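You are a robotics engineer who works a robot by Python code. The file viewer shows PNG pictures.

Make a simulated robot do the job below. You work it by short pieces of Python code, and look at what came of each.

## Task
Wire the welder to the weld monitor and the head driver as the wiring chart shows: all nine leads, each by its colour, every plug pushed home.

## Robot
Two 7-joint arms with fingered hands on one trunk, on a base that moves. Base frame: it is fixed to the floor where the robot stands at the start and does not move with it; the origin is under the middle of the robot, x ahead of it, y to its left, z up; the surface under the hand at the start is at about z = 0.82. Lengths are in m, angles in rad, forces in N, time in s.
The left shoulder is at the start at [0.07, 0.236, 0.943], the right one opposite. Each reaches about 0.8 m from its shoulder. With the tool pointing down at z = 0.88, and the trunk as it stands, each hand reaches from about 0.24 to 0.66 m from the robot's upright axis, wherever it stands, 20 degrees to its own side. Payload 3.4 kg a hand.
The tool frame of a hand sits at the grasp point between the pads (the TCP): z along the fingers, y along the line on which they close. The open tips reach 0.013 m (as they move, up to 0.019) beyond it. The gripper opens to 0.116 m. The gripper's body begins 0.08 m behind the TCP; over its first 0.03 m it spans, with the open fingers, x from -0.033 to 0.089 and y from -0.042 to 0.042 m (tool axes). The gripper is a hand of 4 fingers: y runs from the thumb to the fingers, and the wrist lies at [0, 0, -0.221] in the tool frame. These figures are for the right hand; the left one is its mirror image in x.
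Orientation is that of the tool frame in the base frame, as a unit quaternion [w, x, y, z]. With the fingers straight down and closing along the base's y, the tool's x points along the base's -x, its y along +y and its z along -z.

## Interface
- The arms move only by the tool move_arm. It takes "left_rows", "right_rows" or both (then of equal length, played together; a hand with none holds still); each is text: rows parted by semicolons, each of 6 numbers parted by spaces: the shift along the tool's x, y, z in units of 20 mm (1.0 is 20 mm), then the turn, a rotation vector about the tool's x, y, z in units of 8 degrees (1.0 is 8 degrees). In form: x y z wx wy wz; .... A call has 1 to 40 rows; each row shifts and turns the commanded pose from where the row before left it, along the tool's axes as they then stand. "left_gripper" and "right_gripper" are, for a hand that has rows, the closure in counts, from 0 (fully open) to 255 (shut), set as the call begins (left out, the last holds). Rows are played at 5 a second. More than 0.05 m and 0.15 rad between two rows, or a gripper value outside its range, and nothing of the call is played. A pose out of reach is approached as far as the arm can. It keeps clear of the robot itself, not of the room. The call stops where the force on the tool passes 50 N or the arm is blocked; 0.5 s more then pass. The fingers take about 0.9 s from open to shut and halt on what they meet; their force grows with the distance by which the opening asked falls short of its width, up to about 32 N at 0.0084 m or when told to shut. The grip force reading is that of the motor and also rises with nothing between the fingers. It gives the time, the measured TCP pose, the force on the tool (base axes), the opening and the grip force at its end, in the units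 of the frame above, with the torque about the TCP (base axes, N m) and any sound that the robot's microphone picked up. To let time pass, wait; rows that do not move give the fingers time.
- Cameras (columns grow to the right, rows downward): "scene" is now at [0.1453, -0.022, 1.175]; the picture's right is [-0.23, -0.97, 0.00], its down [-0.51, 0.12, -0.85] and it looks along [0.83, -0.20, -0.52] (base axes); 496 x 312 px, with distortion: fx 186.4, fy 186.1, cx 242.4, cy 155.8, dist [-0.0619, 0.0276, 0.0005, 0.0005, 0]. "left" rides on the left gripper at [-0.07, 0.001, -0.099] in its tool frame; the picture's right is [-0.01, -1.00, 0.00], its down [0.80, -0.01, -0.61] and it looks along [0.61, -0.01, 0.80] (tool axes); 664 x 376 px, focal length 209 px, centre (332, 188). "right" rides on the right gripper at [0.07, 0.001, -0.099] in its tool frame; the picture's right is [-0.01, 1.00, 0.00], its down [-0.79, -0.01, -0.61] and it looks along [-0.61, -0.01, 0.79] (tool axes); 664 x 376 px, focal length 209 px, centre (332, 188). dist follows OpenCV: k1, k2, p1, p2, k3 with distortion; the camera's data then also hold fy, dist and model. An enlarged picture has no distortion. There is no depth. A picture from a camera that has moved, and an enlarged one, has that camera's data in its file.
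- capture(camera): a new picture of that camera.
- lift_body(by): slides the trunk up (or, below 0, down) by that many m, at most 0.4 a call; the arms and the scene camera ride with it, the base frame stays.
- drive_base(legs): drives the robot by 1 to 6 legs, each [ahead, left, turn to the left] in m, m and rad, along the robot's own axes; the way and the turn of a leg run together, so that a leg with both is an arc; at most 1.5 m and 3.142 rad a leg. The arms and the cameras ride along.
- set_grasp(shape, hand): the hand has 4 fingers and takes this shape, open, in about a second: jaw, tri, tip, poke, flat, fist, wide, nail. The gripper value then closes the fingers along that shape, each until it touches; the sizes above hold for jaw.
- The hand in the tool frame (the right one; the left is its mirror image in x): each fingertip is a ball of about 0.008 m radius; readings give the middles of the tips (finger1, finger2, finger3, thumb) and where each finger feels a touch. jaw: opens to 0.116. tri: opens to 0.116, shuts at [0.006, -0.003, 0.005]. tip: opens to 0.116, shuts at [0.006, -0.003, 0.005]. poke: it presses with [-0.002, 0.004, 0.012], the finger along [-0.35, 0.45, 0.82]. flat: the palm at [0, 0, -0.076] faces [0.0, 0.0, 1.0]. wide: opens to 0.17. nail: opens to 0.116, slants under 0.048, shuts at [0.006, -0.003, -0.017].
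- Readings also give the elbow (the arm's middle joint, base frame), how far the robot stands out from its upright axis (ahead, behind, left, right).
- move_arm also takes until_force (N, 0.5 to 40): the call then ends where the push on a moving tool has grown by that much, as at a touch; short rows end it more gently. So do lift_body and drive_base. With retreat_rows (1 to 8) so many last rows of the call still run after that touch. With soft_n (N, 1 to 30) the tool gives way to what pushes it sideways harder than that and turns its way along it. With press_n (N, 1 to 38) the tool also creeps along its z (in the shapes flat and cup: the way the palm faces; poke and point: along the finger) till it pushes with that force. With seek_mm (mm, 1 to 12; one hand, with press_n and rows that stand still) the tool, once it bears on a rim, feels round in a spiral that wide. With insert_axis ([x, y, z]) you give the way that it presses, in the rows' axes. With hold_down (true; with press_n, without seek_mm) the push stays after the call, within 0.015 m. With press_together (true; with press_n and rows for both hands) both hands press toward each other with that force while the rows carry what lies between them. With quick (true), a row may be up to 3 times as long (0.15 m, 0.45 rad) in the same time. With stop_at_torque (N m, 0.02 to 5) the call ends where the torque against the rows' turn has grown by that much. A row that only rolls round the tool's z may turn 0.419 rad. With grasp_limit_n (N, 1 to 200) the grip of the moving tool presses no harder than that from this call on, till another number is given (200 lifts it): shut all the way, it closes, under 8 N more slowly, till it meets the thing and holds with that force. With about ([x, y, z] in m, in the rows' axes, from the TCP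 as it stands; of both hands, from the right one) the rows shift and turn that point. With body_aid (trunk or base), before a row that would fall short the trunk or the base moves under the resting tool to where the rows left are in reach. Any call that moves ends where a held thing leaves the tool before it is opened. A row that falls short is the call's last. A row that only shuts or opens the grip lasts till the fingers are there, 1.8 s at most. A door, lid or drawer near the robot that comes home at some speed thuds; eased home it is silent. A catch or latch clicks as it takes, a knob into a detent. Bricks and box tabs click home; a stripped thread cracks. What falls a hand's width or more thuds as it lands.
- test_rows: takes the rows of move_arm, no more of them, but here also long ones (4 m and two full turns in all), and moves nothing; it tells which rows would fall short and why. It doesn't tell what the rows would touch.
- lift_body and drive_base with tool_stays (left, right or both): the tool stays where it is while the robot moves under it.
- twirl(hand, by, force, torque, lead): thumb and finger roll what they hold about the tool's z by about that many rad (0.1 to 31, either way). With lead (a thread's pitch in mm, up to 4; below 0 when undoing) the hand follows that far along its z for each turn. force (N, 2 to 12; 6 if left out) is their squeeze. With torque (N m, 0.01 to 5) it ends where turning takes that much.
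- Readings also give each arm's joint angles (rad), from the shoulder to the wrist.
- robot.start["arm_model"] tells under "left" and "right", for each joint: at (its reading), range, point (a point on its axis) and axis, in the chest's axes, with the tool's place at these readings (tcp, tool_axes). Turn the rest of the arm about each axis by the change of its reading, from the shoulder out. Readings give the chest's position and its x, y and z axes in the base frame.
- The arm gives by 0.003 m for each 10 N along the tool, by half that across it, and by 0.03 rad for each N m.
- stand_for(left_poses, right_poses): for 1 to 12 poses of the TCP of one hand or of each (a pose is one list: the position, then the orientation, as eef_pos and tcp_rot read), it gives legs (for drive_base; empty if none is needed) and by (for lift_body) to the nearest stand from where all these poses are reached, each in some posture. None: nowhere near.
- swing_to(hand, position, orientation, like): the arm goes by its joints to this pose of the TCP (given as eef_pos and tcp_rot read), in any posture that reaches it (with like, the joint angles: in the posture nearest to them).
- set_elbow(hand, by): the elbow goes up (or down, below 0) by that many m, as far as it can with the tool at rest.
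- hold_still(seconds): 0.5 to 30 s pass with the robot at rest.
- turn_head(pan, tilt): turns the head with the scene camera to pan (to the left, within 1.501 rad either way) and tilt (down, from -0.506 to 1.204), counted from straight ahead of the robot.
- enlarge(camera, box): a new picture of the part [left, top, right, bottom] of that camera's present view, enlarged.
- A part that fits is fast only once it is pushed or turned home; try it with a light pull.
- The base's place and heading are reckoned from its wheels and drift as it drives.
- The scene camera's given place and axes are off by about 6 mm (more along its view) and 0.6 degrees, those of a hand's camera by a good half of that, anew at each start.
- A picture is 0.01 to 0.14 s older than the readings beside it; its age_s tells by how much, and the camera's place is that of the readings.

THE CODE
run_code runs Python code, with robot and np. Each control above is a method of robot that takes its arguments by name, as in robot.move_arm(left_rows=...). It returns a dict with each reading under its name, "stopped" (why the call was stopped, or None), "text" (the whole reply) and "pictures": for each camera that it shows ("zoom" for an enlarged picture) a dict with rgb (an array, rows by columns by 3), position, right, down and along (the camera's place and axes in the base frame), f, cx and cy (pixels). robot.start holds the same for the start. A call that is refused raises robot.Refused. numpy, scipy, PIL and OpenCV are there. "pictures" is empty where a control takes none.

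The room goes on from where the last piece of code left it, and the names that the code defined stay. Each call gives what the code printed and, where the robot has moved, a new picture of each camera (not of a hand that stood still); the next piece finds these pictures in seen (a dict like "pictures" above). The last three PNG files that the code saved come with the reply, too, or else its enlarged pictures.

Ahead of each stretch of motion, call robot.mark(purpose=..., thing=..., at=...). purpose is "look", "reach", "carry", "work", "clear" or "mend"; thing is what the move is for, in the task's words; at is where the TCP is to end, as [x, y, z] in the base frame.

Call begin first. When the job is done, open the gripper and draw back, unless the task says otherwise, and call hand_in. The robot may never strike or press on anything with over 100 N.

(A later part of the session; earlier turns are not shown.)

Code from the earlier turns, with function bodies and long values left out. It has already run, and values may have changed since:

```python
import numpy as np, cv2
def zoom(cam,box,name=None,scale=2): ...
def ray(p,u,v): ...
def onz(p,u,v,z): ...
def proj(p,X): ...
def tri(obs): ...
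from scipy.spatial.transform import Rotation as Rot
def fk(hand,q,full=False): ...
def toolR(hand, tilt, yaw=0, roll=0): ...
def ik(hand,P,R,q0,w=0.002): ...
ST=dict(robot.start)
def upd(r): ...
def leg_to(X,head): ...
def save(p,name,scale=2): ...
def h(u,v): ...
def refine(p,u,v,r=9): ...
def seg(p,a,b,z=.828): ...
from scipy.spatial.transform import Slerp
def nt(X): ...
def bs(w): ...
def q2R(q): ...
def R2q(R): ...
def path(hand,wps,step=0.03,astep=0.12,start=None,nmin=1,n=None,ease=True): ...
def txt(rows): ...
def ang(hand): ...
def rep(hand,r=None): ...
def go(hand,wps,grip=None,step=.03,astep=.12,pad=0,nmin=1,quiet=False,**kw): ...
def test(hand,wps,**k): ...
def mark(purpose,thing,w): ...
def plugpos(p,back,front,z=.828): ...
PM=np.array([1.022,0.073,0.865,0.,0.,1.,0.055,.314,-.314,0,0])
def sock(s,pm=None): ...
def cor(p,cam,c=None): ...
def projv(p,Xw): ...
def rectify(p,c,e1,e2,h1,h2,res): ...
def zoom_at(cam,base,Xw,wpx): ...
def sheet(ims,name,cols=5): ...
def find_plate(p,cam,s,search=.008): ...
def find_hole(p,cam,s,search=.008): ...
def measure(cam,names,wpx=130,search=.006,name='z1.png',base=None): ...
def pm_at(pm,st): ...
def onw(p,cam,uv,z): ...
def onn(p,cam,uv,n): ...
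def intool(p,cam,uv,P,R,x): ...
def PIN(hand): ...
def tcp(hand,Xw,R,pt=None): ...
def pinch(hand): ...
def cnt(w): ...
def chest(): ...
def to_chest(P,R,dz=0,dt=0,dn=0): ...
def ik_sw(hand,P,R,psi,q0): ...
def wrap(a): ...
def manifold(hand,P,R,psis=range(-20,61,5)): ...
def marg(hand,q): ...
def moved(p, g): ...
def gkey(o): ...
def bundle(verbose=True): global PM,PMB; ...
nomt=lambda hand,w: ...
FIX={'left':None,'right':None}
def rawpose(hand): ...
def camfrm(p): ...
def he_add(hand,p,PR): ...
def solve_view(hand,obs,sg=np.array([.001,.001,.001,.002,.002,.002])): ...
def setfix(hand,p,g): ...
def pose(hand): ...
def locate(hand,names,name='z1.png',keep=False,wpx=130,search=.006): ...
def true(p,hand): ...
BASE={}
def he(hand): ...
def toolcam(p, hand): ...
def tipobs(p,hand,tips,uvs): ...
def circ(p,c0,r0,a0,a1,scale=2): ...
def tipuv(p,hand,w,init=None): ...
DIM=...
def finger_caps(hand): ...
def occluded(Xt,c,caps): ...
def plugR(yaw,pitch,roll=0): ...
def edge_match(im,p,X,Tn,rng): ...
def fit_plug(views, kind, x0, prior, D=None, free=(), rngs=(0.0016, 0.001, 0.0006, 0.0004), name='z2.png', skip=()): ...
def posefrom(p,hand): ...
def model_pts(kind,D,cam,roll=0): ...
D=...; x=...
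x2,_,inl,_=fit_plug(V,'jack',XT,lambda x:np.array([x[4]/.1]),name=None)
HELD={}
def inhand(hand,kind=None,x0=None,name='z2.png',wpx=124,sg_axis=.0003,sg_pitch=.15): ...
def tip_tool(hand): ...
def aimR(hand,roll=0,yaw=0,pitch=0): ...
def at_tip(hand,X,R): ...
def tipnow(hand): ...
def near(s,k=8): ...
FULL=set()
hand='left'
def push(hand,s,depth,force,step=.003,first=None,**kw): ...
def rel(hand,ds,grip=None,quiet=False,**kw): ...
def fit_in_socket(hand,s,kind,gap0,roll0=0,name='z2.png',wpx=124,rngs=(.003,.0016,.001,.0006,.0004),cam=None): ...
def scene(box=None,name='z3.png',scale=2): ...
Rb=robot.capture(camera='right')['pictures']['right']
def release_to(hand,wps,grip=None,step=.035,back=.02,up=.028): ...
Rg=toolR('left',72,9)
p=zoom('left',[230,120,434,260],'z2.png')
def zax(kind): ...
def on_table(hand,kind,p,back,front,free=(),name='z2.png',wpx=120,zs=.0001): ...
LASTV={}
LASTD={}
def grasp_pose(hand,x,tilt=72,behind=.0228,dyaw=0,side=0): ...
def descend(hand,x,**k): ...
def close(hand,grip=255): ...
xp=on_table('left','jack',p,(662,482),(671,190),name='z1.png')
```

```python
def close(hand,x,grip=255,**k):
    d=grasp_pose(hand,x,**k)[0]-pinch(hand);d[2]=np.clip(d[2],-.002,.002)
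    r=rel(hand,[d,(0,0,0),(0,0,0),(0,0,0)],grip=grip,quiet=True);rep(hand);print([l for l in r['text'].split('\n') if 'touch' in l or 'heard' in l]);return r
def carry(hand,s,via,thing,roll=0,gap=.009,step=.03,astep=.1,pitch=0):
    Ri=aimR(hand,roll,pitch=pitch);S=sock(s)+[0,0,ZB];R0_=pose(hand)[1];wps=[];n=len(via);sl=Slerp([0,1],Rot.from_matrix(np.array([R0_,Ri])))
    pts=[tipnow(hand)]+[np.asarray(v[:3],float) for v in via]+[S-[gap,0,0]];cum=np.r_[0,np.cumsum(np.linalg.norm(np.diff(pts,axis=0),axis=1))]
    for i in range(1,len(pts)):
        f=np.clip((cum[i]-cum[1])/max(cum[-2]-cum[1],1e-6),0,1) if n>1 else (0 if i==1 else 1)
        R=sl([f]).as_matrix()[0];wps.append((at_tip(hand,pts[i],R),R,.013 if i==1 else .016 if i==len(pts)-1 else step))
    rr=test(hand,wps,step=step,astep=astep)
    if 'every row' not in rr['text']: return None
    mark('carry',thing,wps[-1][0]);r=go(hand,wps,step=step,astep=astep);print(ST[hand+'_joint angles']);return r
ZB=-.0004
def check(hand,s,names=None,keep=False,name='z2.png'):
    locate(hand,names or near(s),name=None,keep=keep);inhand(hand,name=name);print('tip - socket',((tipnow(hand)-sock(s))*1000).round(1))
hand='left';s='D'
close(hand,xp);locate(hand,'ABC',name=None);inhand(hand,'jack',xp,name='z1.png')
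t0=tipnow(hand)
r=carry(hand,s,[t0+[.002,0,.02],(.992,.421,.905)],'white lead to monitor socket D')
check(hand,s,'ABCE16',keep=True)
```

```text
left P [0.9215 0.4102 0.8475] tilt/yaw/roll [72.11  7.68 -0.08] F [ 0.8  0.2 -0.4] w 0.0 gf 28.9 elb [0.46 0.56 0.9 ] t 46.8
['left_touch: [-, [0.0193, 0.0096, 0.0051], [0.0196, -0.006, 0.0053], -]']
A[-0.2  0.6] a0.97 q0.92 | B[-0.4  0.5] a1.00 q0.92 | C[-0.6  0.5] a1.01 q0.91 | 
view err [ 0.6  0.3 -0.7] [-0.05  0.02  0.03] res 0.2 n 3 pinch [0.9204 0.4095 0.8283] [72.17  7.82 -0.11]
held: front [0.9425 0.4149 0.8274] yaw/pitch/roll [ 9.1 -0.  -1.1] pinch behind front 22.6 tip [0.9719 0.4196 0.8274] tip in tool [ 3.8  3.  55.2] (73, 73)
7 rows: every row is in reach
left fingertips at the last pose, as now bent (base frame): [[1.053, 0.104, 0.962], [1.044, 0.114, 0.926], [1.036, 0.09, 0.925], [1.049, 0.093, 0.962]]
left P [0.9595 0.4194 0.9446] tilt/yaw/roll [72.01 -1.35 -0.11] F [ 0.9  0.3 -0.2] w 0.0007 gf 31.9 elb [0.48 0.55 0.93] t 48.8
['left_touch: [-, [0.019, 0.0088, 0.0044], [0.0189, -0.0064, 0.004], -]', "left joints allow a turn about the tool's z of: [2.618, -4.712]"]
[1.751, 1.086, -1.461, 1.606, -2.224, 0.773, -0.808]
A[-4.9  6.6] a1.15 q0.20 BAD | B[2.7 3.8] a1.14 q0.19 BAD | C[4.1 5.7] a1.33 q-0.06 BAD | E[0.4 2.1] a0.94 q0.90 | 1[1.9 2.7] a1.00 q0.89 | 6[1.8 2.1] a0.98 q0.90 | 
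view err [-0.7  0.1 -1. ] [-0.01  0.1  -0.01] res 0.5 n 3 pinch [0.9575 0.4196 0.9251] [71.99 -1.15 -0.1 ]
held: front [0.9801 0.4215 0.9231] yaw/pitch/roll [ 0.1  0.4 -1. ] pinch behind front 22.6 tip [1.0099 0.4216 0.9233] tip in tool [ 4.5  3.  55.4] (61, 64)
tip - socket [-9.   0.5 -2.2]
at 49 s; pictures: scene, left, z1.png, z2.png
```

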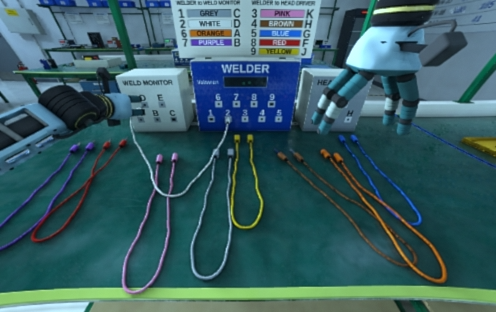

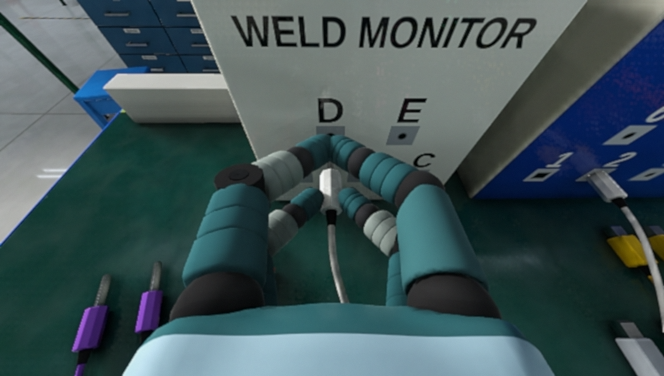

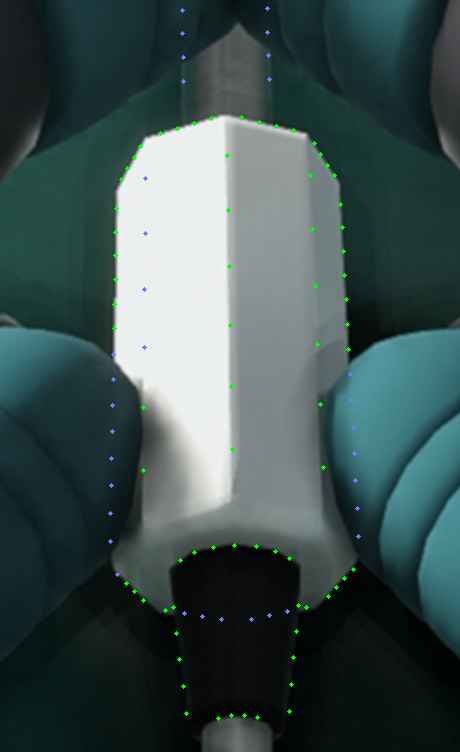

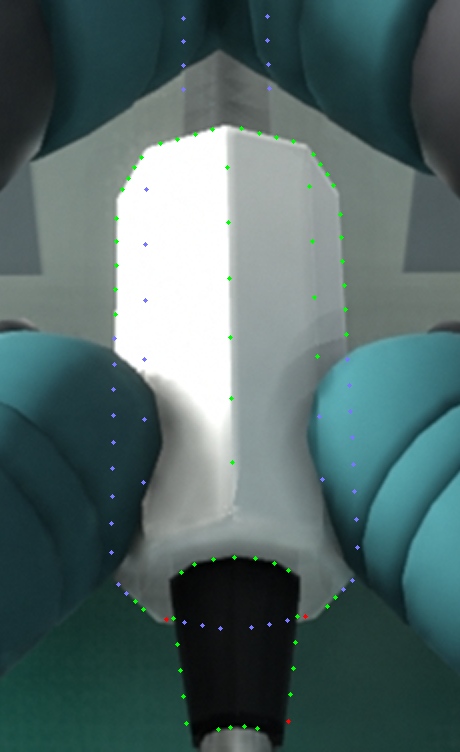

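```python
def enter(hand,s,force=4.5,step=.003):
    P,R=pose(hand);S=sock(s)+[0,0,ZB];d=S-tipnow(hand);pl=DIM[HELD[hand]['kind']]['pl']
    mark('work','plug into socket '+s,P+d+[pl,0,0]);r0=rawpose(hand)[0]
    r=go(hand,[(P+[max(d[0]-.005,.001),d[1],d[2]],R),(P+d+[pl,0,0],R)],step=step,until_force=force,quiet=True)
    dep=(rawpose(hand)[0]-r0)[0]-d[0];print('depth by reading %.1f of %.1f'%(dep*1000,pl*1000));return dep
def heard(r): return [l for l in r['text'].split('\n') if 'heard' in l]
def home(hand,s,names,extra=.0075,name='z2.png'):
    locate(hand,names,name=None);inhand(hand,name=name);pl=DIM[HELD[hand]['kind']]['pl'];e=tipnow(hand)-sock(s);print('tip - socket',(e*1000).round(1))
    if e[0]<.003: print('not in the hole');return None
    F=nt(ST[hand+'_contact_force'])[0];rem=pl-e[0]+extra+min(F,0)*.00045;k=int(np.ceil(rem/.0025))
    r=rel(hand,[(rem/k,0,0)]*k+[(0,0,0)]*2,quiet=True);rep(hand);print(heard(r),'mean F',nt(r[hand+'_mean force']).round(1));return r
def pull(hand,s,names,r):
    F=-nt(r[hand+'_mean force'])[0];d=(F+3.5)*.00048
    r=rel(hand,[(-d/2,0,0)]*2+[(0,0,0)]*2,quiet=True);print('pull F',nt(r[hand+'_mean force']).round(1),heard(r))
    locate(hand,names,name=None);inhand(hand);print('depth after pull',((tipnow(hand)-sock(s))*1000).round(1))
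dep=enter(hand,s)
if dep>.005:
    r=home(hand,s,'E16',name='z1.png')
    if r and heard(r): pull(hand,s,'E16',r)
```

```text
left P [0.982  0.4189 0.9462] tilt/yaw/roll [72.09 -1.27 -0.  ] F [ 2.5  0.7 -0.7] w 0.0008 gf 32.2 elb [0.5  0.53 0.94] t 51.6
STOPPED stopped in row 11 (left hand): the force on the tool changed by as much as was asked; the commanded pose now lies on the row's line, as far along as the tool got
['left_touch: [-, [0.0189, 0.0088, 0.0042], [0.0191, -0.006, 0.0034], -]', "left joints allow a turn about the tool's z of: [2.269, -4.712]", "stopped in row 11 (left hand): the force on the tool changed by as much as was asked; the commanded pose now lies on the row's line, as far along as the tool got"]
depth by reading 13.6 of 29.9
E[1.4 0.6] a0.91 q0.80 | 1[3.1 1.1] a1.00 q0.87 | 6[3.  0.4] a0.99 q0.91 | 
view err [-0.6 -0.7  0.2] [-0.09  0.07 -0.04] res 0.6 n 3 pinch [0.982  0.419  0.9267] [72.14 -1.13 -0.13]
held: front [1.0054 0.421  0.9238] yaw/pitch/roll [ 0.2  0.7 -0.8] pinch behind front 23.3 tip [1.0352 0.4211 0.9242] tip in tool [ 5.1  3.1 56.4] (58, 65)
tip - socket [16.3 -0.  -1.3]
left P [0.9985 0.4183 0.9462] tilt/yaw/roll [71.68 -1.11 -0.05] F [-10.4   0.7  -0.3] w 0.0008 gf 31.8 elb [0.52 0.53 0.94] t 54.0
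['heard: snap'] mean F [-9.9  0.8 -0.8]
pull F [3.8 1.8 0.7] []
E[-1.1  0.2] a1.38 q-0.01 BAD | 1[-0.3 -0.1] a1.02 q0.86 | 
view err [ 0.1  0.1 -0.1] [ 0.01 -0.    0.  ] res 0.0 n 1 pinch [0.9967 0.4184 0.9266] [72.23 -1.09  0.08]
held: front [1.0198 0.4207 0.9243] yaw/pitch/roll [ 0.8  1.3 -1.4] pinch behind front 23.1 tip [1.0497 0.4211 0.925 ] tip in tool [ 4.5  3.7 55.9] (60, 65)
depth after pull [30.8 -0.1 -0.6]
at 55 s; pictures: scene, left, z1.png, z2.png
```

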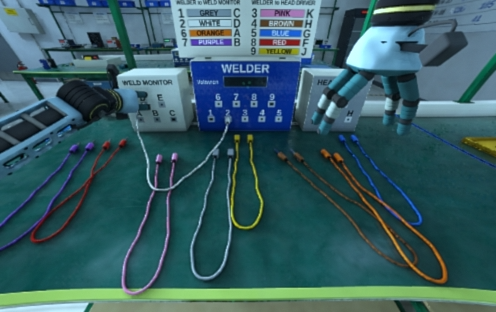

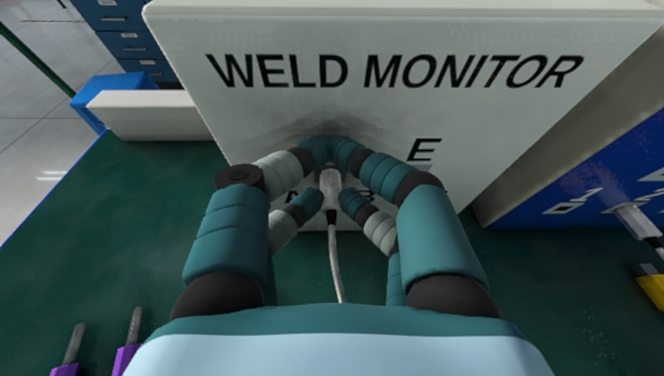

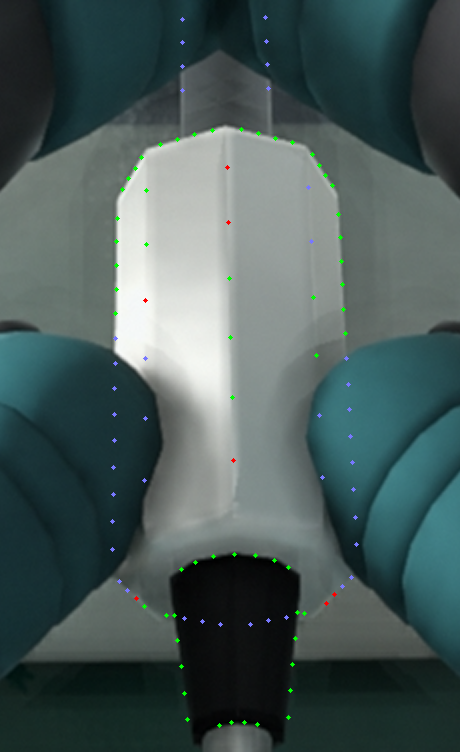

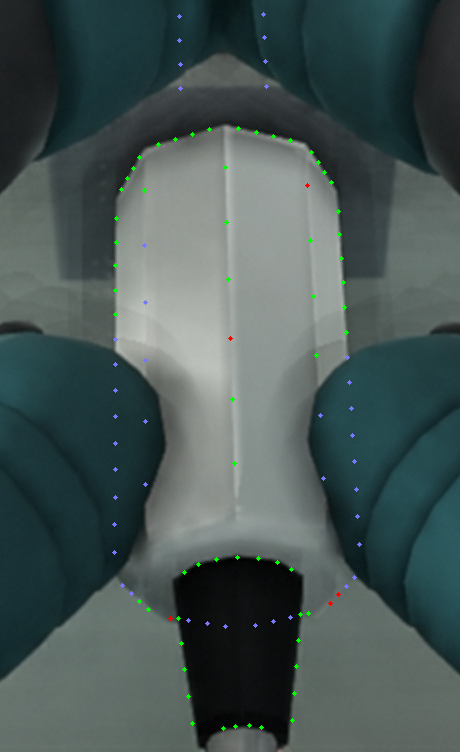

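```python
FULL.add('D')
Zs=scene([190,105,270,185],'z1.png')
Zs2=scene([120,100,240,200],'z3.png')
Lb=robot.capture(camera='left')['pictures']['left'];Zl=zoom('left',[504,150,664,376],'z2.png')
```

```text
at 55 s; pictures: z1.png, z3.png, z2.png
```

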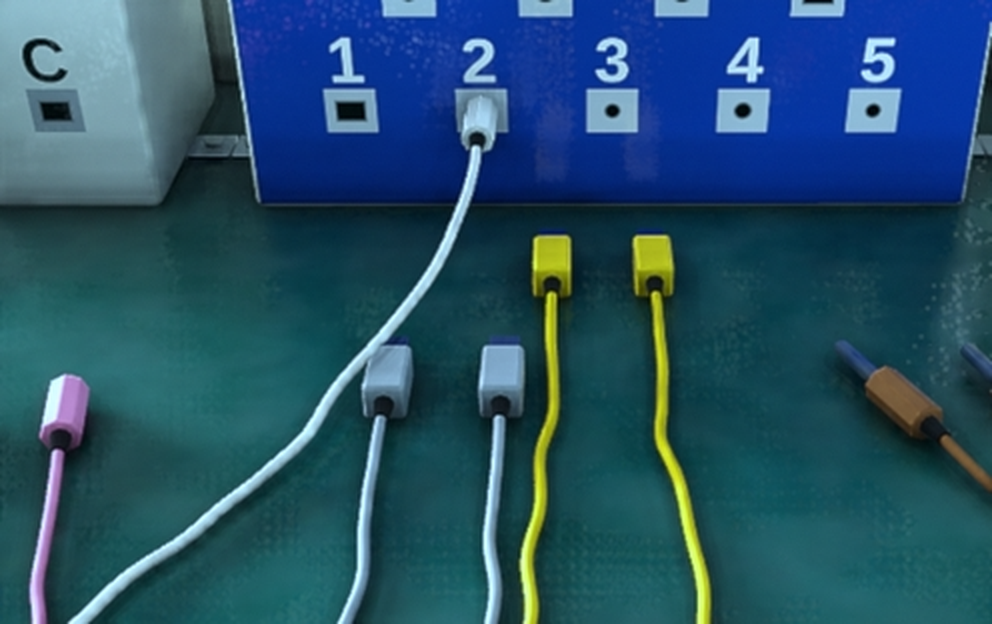

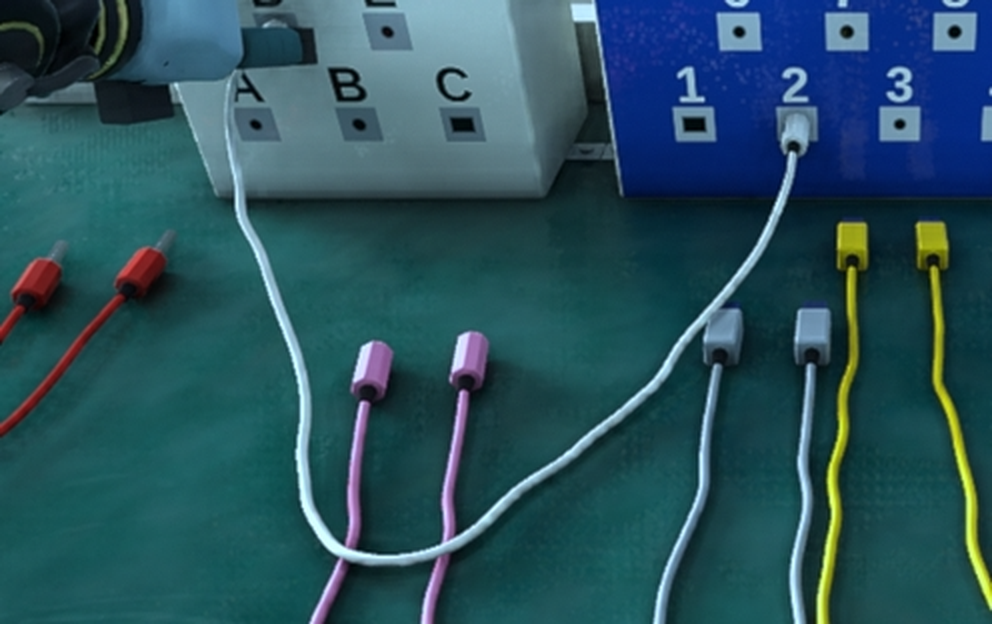

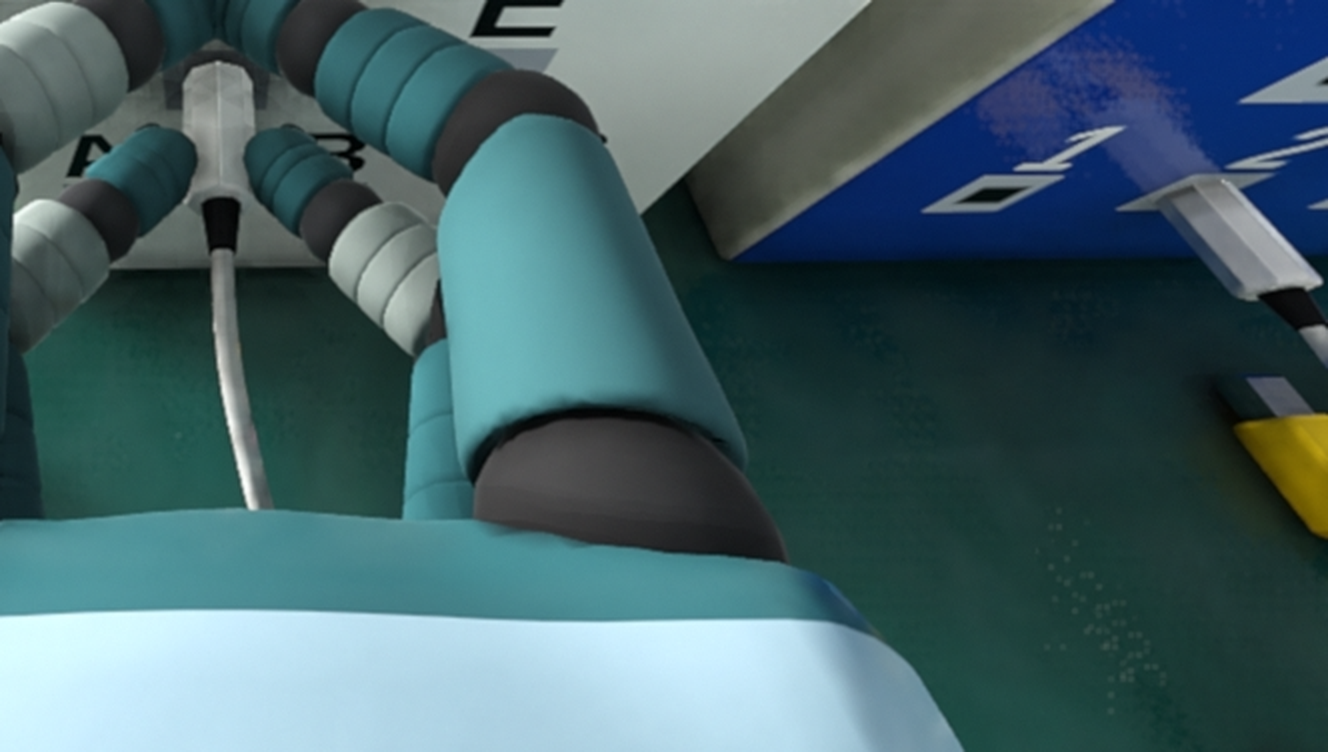

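```python
print(onw(Zs,'scene',(384,403),.827),onw(Zs,'scene',(499,403),.827))
Rg=toolR('left',72,0)
mark('reach','grey lead, first plug',tcp('left',(.845,.165,.828),Rg))
r=release_to('left',[(tcp('left',(.92,.33,.95),Rg),Rg),(tcp('left',(.84,.19,.885),Rg),Rg),(tcp('left',(.82,.166,.862),Rg),Rg,.02)])
locate('left','C134678',name=None,keep=True,wpx=110)
p=zoom('left',[230,110,434,260],'z2.png')
```

```text
[0.8458 0.1653 0.827 ] [0.8455 0.1219 0.827 ]
left P [0.8177 0.1664 0.8829] tilt/yaw/roll [71.69 -0.21  0.02] F [ 0.1  0.1 -0.3] w 0.0261 gf 0.0 elb [0.56 0.47 0.94] t 59.2
["left joints allow a turn about the tool's z of: [3.84, -3.316]"]
[1.707, 0.668, -1.529, 2.175, -2.663, 1.531, -0.058]
C[-1.5  1.3] a0.98 q0.88 | 1[-0.2  1.2] a1.01 q0.92 | 3[0.9 1.1] a1.00 q0.95 | 4[1.4 1. ] a1.02 q0.94 | 
view err [-2.4 -0.1  0. ] [-0.04  0.04  0.02] res 0.2 n 4 pinch [0.8151 0.1671 0.8628] [71.8  -0.19 -0.05]
at 59 s; pictures: scene, left, z2.png
```

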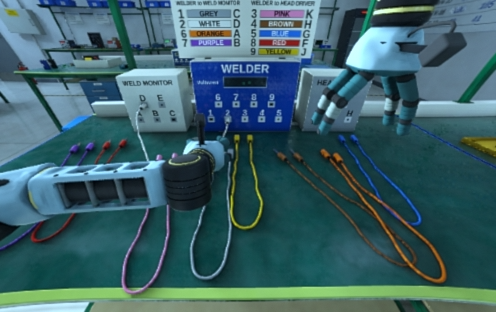

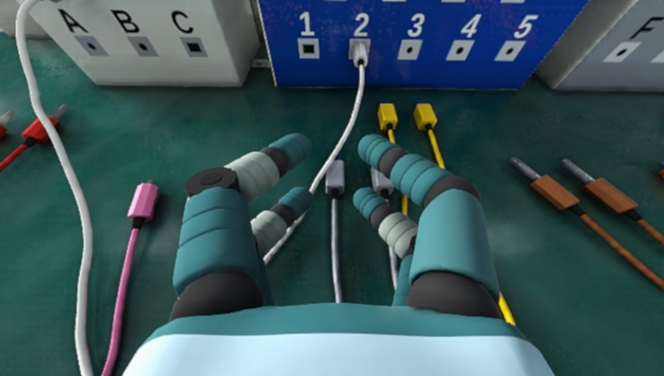

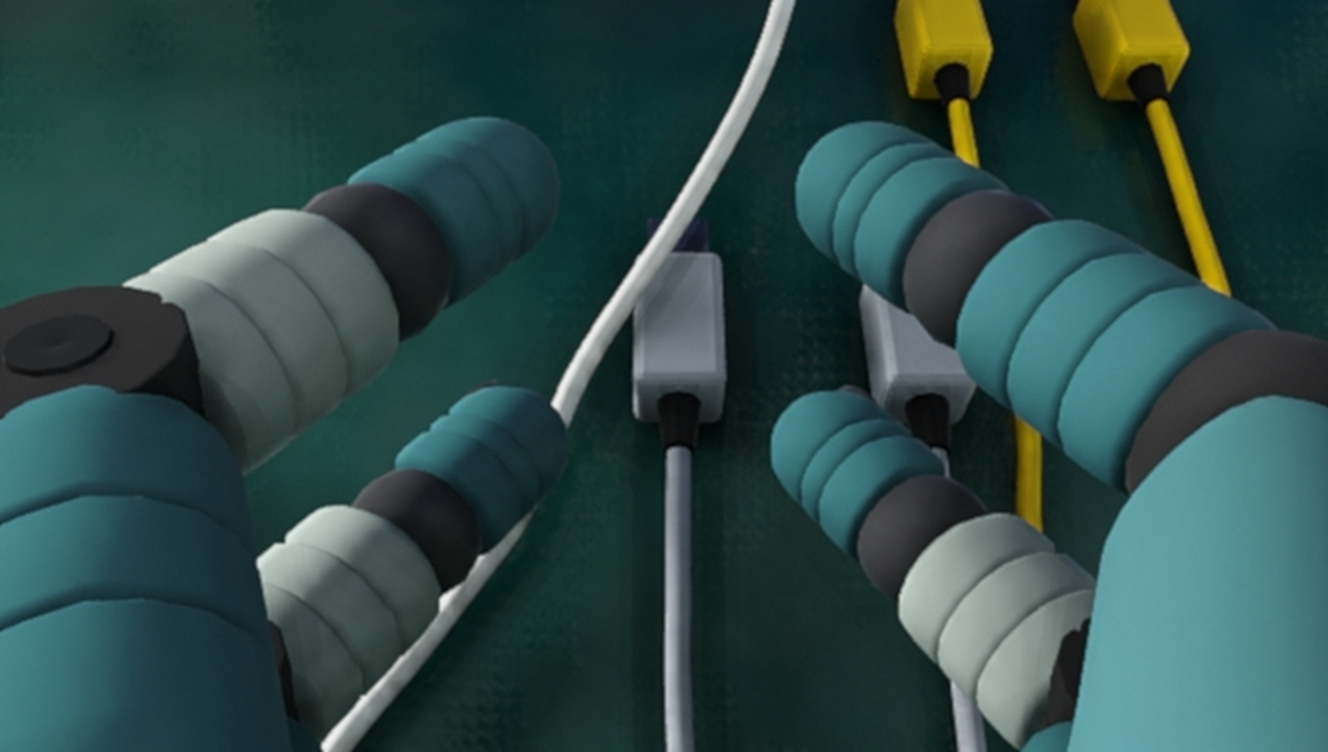

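```python
def curve3d(pa,ptsa,pb,ptsb):
    out=[];pb_=np.array(ptsb,float);dense=np.concatenate([np.linspace(pb_[i],pb_[i+1],30) for i in range(len(pb_)-1)])
    rb=[ray(pb,*h(*q)) for q in dense]
    for u in ptsa:
        o,d=ray(pa,*h(*u));best=None
        for o2,d2 in rb:
            A=np.stack([d,-d2],1);t=np.linalg.lstsq(A,o2-o,rcond=None)[0];e=np.linalg.norm(A@t-(o2-o))
            if best is None or e<best[0]: best=(e,nt(o+d*t[0]))
        out.append(best[1]);print(u,best[1],'%.1f'%(best[0]*1000))
curve3d(true(p,'left'),[(783,5),(735,130),(665,240),(600,335),(562,410),(470,590),(340,740)],cor(Zs,'scene'),[(478,150),(465,215),(435,275),(385,335),(340,385),(310,432),(270,472),(190,535),(130,575),(80,620)])
DIM['usb'].update(hw=.008,hh=.007,L=.03,Ls=.0292,pw=.006,ph=.004,pl=.012,b0=.0038,b1=.0029,bl=.0101)
xp=on_table('left','usb',p,(680,397),(677,232),name='z1.png',free=('hw','hh','pl','Ls','L'))
```

```text
(783, 5) [0.9269 0.1444 0.8518] 0.1
(735, 130) [0.8972 0.1548 0.8454] 0.1
(665, 240) [0.8761 0.1681 0.8375] 0.0
(600, 335) [0.8584 0.1798 0.8314] 0.2
(562, 410) [0.845  0.1863 0.827 ] 0.2
(470, 590) [0.812  0.1995 0.8241] 0.2
(340, 740) [0.7892 0.2175 0.82  ] 0.2
plug front [0.876  0.1655 0.827 ] yaw/pitch/roll [-0.1  0.   0.1] (83, 90) {'hw': 8.01, 'hh': 7.11, 'pl': 14.04, 'Ls': 28.87, 'L': 29.42}
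at 59 s; pictures: z1.png
```

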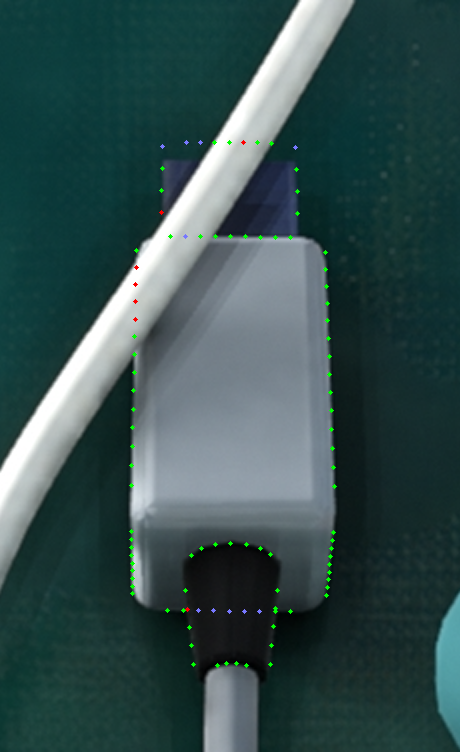

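```python
VU=[LASTV['left']]
X,Rg=grasp_pose('left',xp,behind=.0225)
r=go('left',[(tcp('left',(.815,.163,.838),Rg),Rg,.012),(tcp('left',(.821,.1635,.8295),Rg),Rg,.006),(tcp('left',(.835,.165,.8285),Rg),Rg,.007),(tcp('left',X,Rg),Rg,.007)],grip=cnt(.0245),until_force=6)
locate('left','C134',name=None,wpx=110);print('wanted',X)
p=zoom('left',[250,120,414,240],'z2.png')
```

```text
left P [0.8558 0.1647 0.8469] tilt/yaw/roll [71.79 -0.35  0.01] F [-0.1  0.9  0. ] w 0.0242 gf 0.2 elb [0.57 0.46 0.92] t 62.5
["left joints allow a turn about the tool's z of: [3.665, -3.142]"]
C[-1.4  0.6] a1.00 q0.89 | 1[-1.   0.4] a1.02 q0.90 | 3[-0.5  0.2] a1.01 q0.94 | 4[-0.2  0.1] a1.03 q0.92 | 
view err [-0.9  1.  -0. ] [-0.1   0.01 -0.01] res 0.4 n 4 pinch [0.8542 0.1662 0.8272] [71.76 -0.13 -0.  ]
wanted [0.8535 0.1655 0.8281]
at 62 s; pictures: scene, left, z2.png
```

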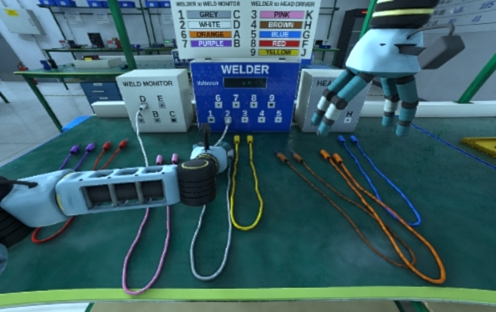

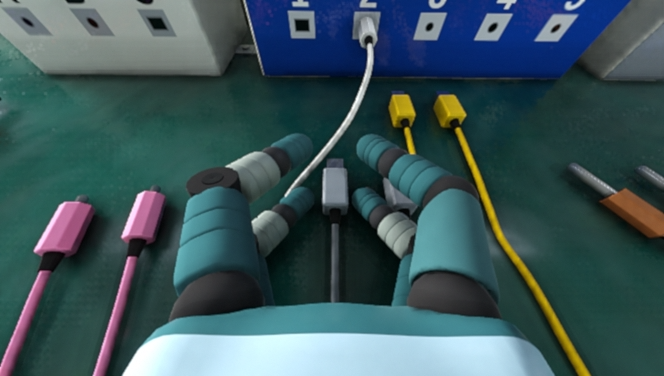

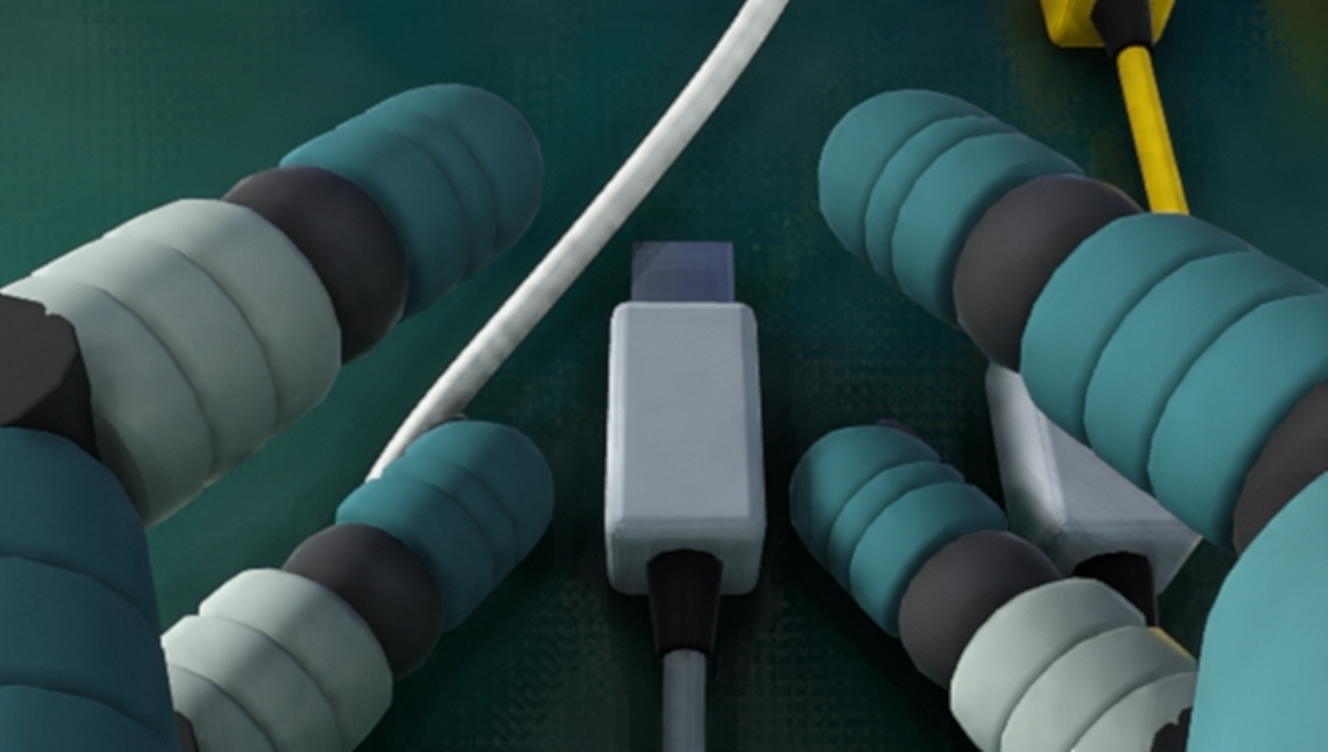

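```python
xp=on_table('left','usb',p,(685,560),(683,262),name=None);VU.append(LASTV['left'])
x,D,inl,_=fit_plug(VU,'usb',xp,lambda x:np.array([x[4]/.0005,x[5]/.005,(x[2]-.827)/.002]),free=('hw','hh','L','Ls','pw','pl','b0','b1','bl'),name='z1.png',rngs=(.001,.0006,.0004))
print(x[:3],np.degrees(x[3:6]),{k:round(float(v)*1000,2) for k,v in D.items()},inl)
DIM['usb']=D;xp=x[:6]
close('left',xp,behind=.0225);locate('left','C134',name=None,wpx=110);inhand('left','usb',xp);
```

```text
Traceback (most recent call last):
  File "code47", line 2, in <module>
    xp=on_table('left','usb',p,(685,560),(683,262),name=None);VU.append(LASTV['left'])
  File "code40", line 11, in on_table
    x,D,inl,vs=best;sheet(vs,name)
                    ~~~~~^^^^^^^^^
  File "code14", line 61, in sheet
    Image.fromarray(o).save(name)
    ~~~~~~~~~~~~~~~~~~~~~~~^^^^^^
ValueError: unknown file extension:
at 62 s; pictures: 272_zoom.png
```

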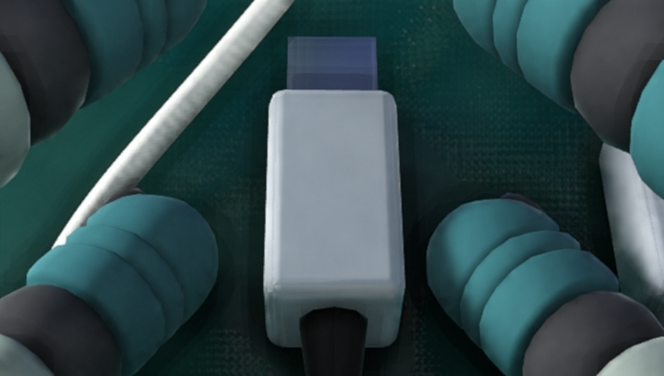

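```python
_sheet=sheet
def sheet(ims,name,cols=5):
    if name: _sheet(ims,name,cols)
xp=on_table('left','usb',p,(685,560),(683,262),name=None);VU.append(LASTV['left'])
x,D,inl,_=fit_plug(VU,'usb',xp,lambda x:np.array([x[4]/.0005,x[5]/.005,(x[2]-.827)/.002]),free=('hw','hh','L','Ls','pw','pl','b0','b1','bl'),name='z1.png',rngs=(.001,.0006,.0004))
print(x[:3],np.degrees(x[3:6]),{k:round(float(v)*1000,2) for k,v in D.items()},inl)
DIM['usb']=D;xp=x[:6]
close('left',xp,behind=.0225);locate('left','C134',name=None,wpx=110);inhand('left','usb',xp);
```

```text
plug front [0.8762 0.1654 0.8266] yaw/pitch/roll [-0.1 -1.3 -0.1] (86, 87) {}
[0.8752 0.1654 0.8275] [-0.0709 -0.0006  0.0181] {'hw': 7.93, 'hh': 7.4, 'L': 29.05, 'pw': 5.88, 'ph': 4.0, 'pl': 12.03, 'b0': 3.87, 'b1': 2.81, 'bl': 10.2, 'Ls': 28.36} (165, 180)
left P [0.8551 0.1649 0.8482] tilt/yaw/roll [71.86 -0.37  0.02] F [0.2 0.5 0.5] w 0.0 gf 6.8 elb [0.57 0.46 0.92] t 63.8
[]
C[-1.3  0.8] a1.00 q0.88 | 1[-1.   0.6] a1.02 q0.90 | 3[-0.7  0.3] a1.01 q0.94 | 4[-0.5  0.2] a1.03 q0.90 | 
view err [-0.6  1.  -0.2] [-0.11  0.02 -0.  ] res 0.4 n 4 pinch [0.8529 0.1648 0.828 ] [71.77 -0.15 -0.04]
held: front [0.8756 0.1654 0.8276] yaw/pitch/roll [-0.4  0.1 -0. ] pinch behind front 22.7 tip [0.8876 0.1653 0.8276] tip in tool [ 8.5  0.6 38.1] (80, 81)
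at 64 s; pictures: scene, left, z1.png, z2.png
```

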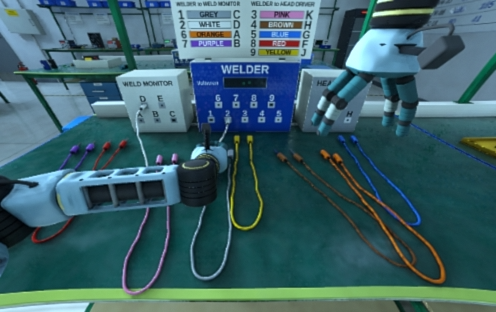

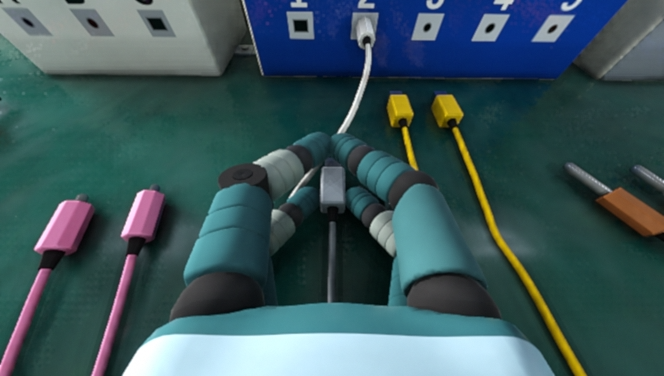

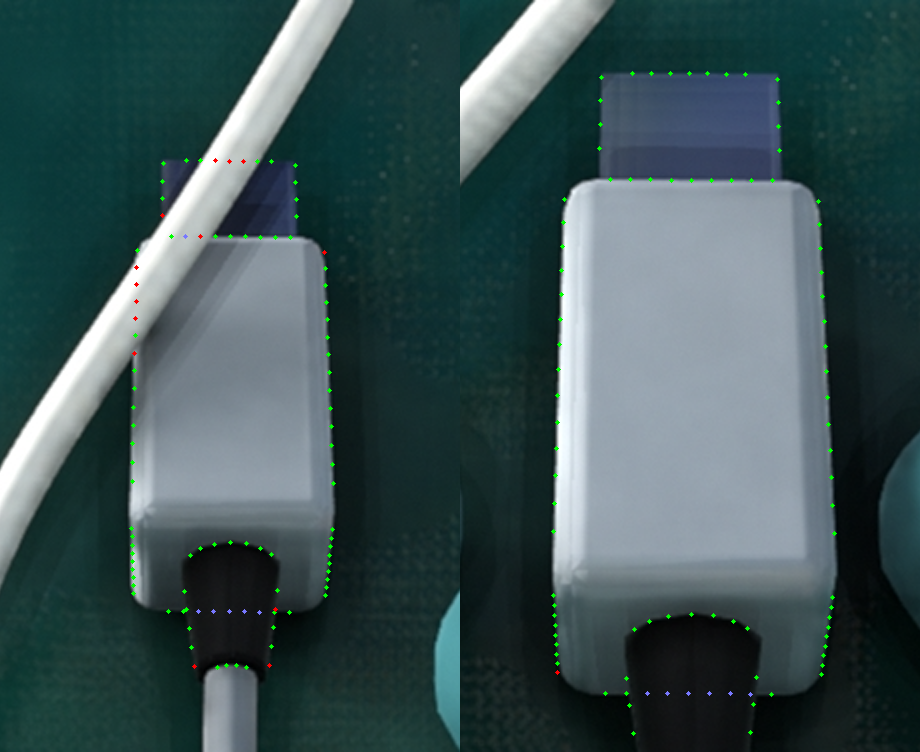

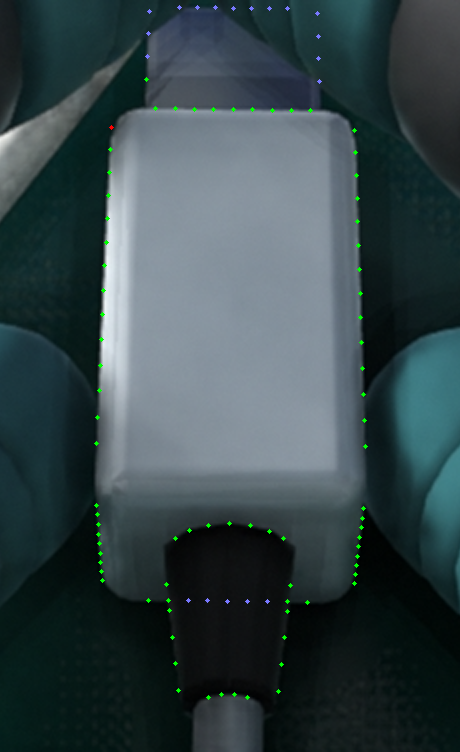

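```python
r=upd(robot.hold_still(seconds=0.6));rep('left',r);print(ST['left_fingertips'])
locate('left','C134',name=None,wpx=110);inhand('left','usb',xp);
```

```text
left P [0.8543 0.1633 0.8485] tilt/yaw/roll [71.86 -0.37  0.02] F [ 0.4  0.5 -0.5] w 0.0 gf 31.7 elb [0.57 0.46 0.92] t 64.4
['left_mean force: [0.38, -0.31, -0.19]', 'left_touch: [-, [0.0184, 0.0075, 0.0045], [0.0194, -0.0076, 0.0039], -]', 'right_mean force: [0.05, -0.07, 0.0]']
[[-0.0187, 0.0075, 0.0065], [0.0186, 0.0133, 0.0045], [0.0193, -0.0122, 0.0041], [-0.0186, -0.0017, 0.0053]]
C[-0.6  0.5] a1.00 q0.88 | 1[-0.7  0.4] a1.03 q0.90 | 3[-0.7  0.2] a1.02 q0.94 | 4[-0.7  0.2] a1.04 q0.90 | 
view err [ 0.1  0.8 -0.3] [-0.05  0.01 -0.01] res 0.3 n 4 pinch [0.8528 0.1655 0.8283] [71.77 -0.17 -0.04]
held: front [0.8744 0.1664 0.828 ] yaw/pitch/roll [ 0.  -0.4  0. ] pinch behind front 21.6 tip [0.8864 0.1664 0.8279] tip in tool [ 8.9  1.  37. ] (52, 55)
at 64 s; pictures: scene, z2.png
```

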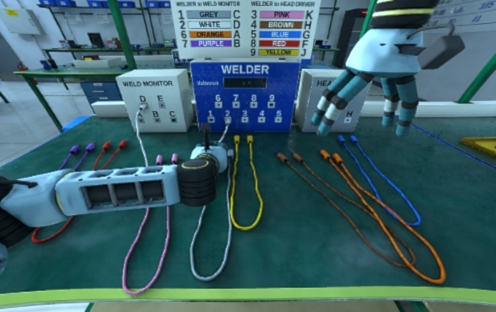

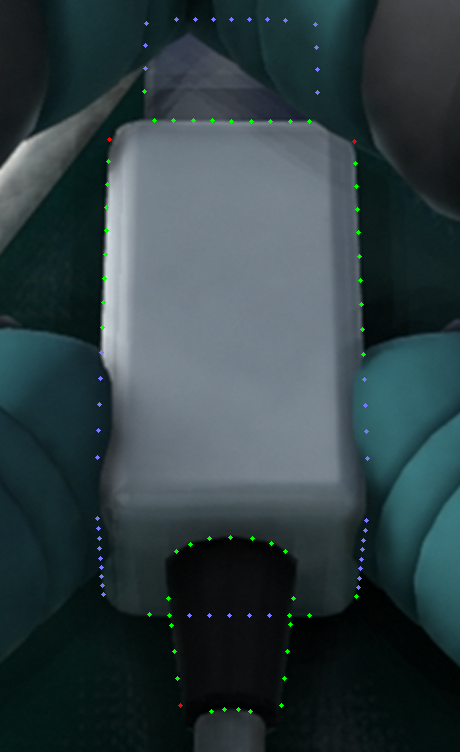

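```python
def close(hand,x,grip=255,**k):
    d=grasp_pose(hand,x,**k)[0]-pinch(hand);d[2]=np.clip(d[2],-.002,.002)
    r=rel(hand,[d]+[(0,0,0)]*6,grip=grip,quiet=True);rep(hand);print([l for l in r['text'].split('\n') if 'touch' in l or 'heard' in l],ST[hand+'_fingertips']);return r
hand='left';s='1';t0=tipnow(hand)
r=carry(hand,s,[t0+[-.012,0,.008],t0+[-.012,.006,.04],(.94,.192,.878),(.985,.196,.872)],'grey lead to welder socket 1',step=.025)
check(hand,s,'C346789',keep=True)
```

```text
10 rows: every row is in reach
left fingertips at the last pose, as now bent (base frame): [[1.003, -0.116, 0.907], [0.992, -0.106, 0.871], [0.984, -0.13, 0.871], [0.999, -0.124, 0.907]]
left P [0.9784 0.1932 0.8902] tilt/yaw/roll [72.19 -0.04  0.12] F [ 0.2  0.9 -1.3] w 0.0 gf 31.9 elb [0.58 0.43 0.93] t 66.9
['left_touch: [-, [0.02, 0.0075, 0.0036], [0.0188, -0.0082, 0.0037], -]', "left joints allow a turn about the tool's z of: [3.316, -3.491]"]
[1.669, 0.532, -1.534, 1.531, -2.655, 1.07, -0.286]
C[-1.3  1.6] a0.97 q0.89 | 3[0.6 1.4] a0.98 q0.93 | 4[1.1 1.4] a1.00 q0.93 | 6[-0.  1.] a1.01 q0.88 | 7[0.3 1. ] a1.02 q0.94 | 8[0.5 0.9] a1.03 q0.95 | 
view err [-0.6  0.2 -0.3] [-0.02  0.15  0.02] res 0.6 n 6 pinch [0.9759 0.1946 0.8707] [72.2  -0.08  0.06]
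held: front [0.9978 0.1956 0.8703] yaw/pitch/roll [0.2 0.5 0.3] pinch behind front 21.9 tip [1.0098 0.1957 0.8704] tip in tool [ 9.   1.1 37.4] (48, 53)
tip - socket [-9.  -0.5 -0.1]
at 67 s; pictures: scene, left, z2.png
```

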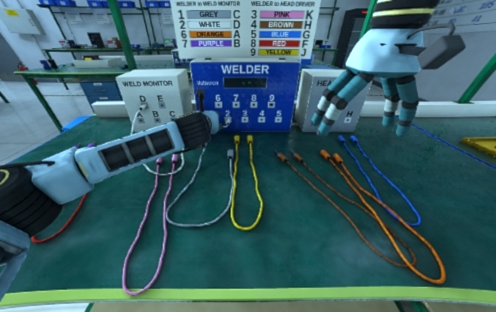

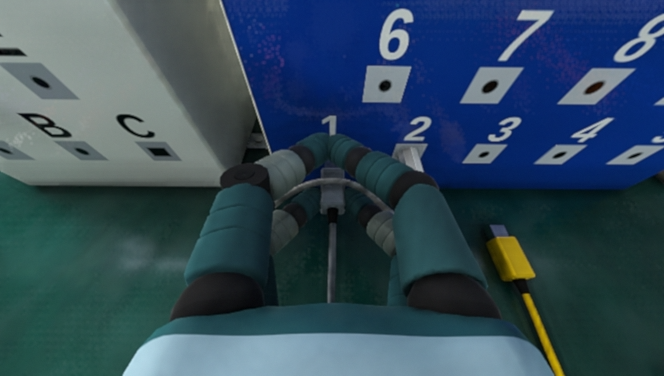

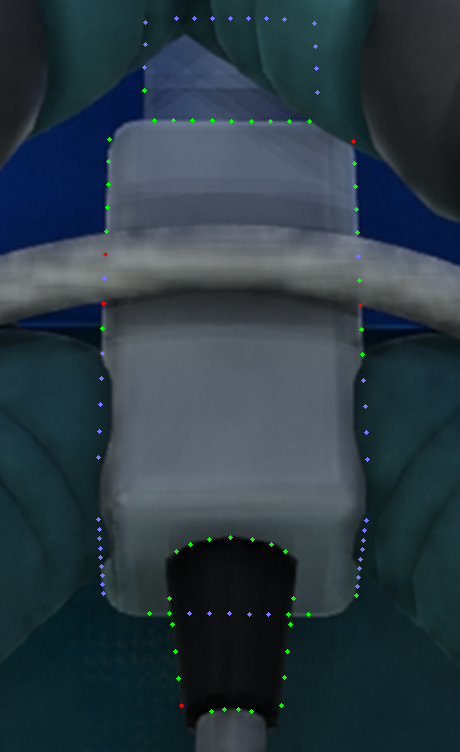

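```python
dep=enter(hand,s)
locate(hand,'C3467',name=None);inhand(hand,name='z1.png');print('tip - socket',((tipnow(hand)-sock(s))*1000).round(1))
```

```text
left P [0.9916 0.1951 0.8894] tilt/yaw/roll [72.51 -0.2   0.15] F [ 2.6 -0.4 -0.2] w 0.0 gf 32.2 elb [0.58 0.43 0.93] t 69.0
STOPPED stopped in row 8 (left hand): the force on the tool changed by as much as was asked; the commanded pose now lies on the row's line, as far along as the tool got
['left_touch: [-, [0.0193, 0.0078, 0.0043], [0.019, -0.0085, 0.0042], -]', "left joints allow a turn about the tool's z of: [3.316, -3.491]", "stopped in row 8 (left hand): the force on the tool changed by as much as was asked; the commanded pose now lies on the row's line, as far along as the tool got"]
depth by reading 4.2 of 12.0
C[-0.4  1.3] a0.97 q0.89 | 3[2.1 0.9] a0.98 q0.92 | 4[2.8 0.9] a0.99 q0.92 | 6[1.1 0.5] a1.00 q0.87 | 7[1.6 0.4] a1.02 q0.94 | 
view err [-0.9 -0.7  0.1] [-0.09  0.05 -0.01] res 0.3 n 5 pinch [0.9899 0.1954 0.8694] [72.38 -0.1   0.02]
held: front [1.0116 0.1964 0.8699] yaw/pitch/roll [0.2 1.6 0. ] pinch behind front 21.8 tip [1.0236 0.1964 0.8703] tip in tool [ 8.   1.1 36.9] (43, 52)
tip - socket [ 4.9  0.2 -0.2]
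at 69 s; pictures: scene, left, z1.png
```

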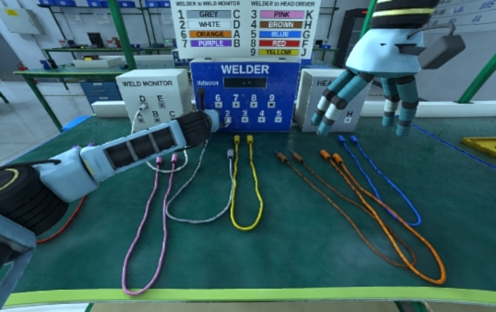

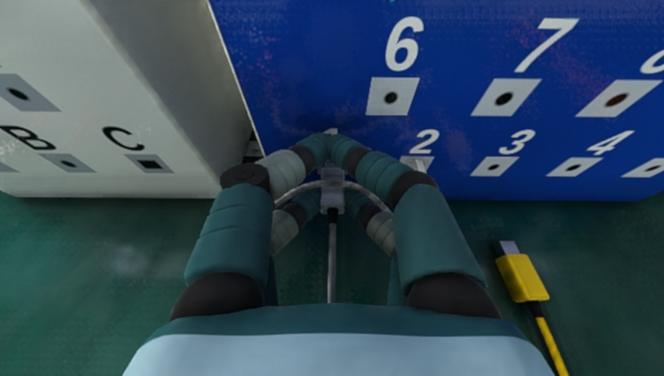

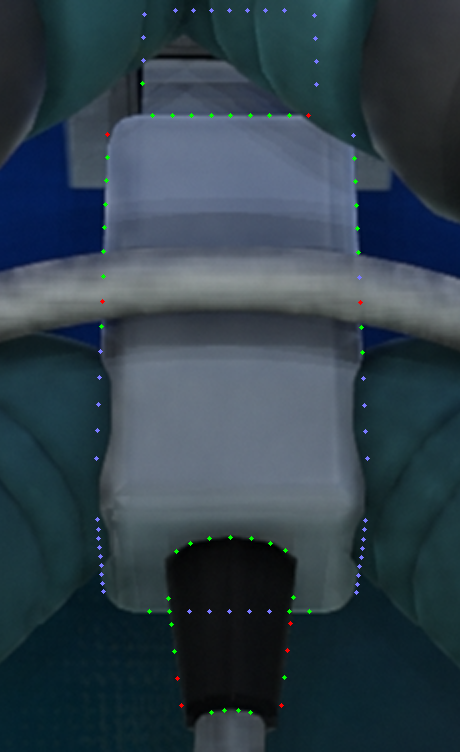

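```python
r=home(hand,s,'C3467',name='z1.png')
if r and heard(r): pull(hand,s,'C3467',r)
else: check(hand,s,'C3467')
```

```text
C[-0.4  1.3] a0.97 q0.88 | 3[2.1 0.9] a0.98 q0.92 | 4[2.8 0.9] a0.99 q0.93 | 6[1.1 0.5] a1.00 q0.87 | 7[1.6 0.4] a1.02 q0.94 | 
view err [-0.9 -0.7  0.1] [-0.09  0.05 -0.01] res 0.3 n 5 pinch [0.9899 0.1954 0.8694] [72.38 -0.1   0.02]
held: front [1.0116 0.1963 0.8699] yaw/pitch/roll [ 0.2  1.6 -0.1] pinch behind front 21.7 tip [1.0236 0.1964 0.8703] tip in tool [ 8.   1.  36.9] (42, 50)
tip - socket [ 4.9  0.2 -0.2]
left P [0.9978 0.1945 0.8904] tilt/yaw/roll [72.19 -0.04  0.12] F [-19.7   0.4  -3.2] w 0.0 gf 32.1 elb [0.59 0.42 0.93] t 70.6
['heard: snap'] mean F [-18.6   0.8  -3.4]
pull F [3.5 0.4 1.7] []
C[-0.1  0.8] a0.99 q0.89 | 3[0.3 0.4] a0.99 q0.91 | 4[0.7 0.4] a1.00 q0.92 | 6[-0.1  0.4] a1.00 q0.90 | 7[-0.   0.3] a1.04 q0.93 | 
view err [-0.   0.4 -0.3] [-0.14  0.07 -0.05] res 0.4 n 5 pinch [0.9956 0.1949 0.8695] [72.41 -0.06  0.05]
held: front [1.0177 0.196  0.8697] yaw/pitch/roll [0.7 2.1 0.4] pinch behind front 22.2 tip [1.0297 0.1962 0.8701] tip in tool [ 8.   1.3 37.3] (44, 50)
depth after pull [11.  -0.  -0.3]
at 72 s; pictures: scene, left, z1.png, z2.png
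```

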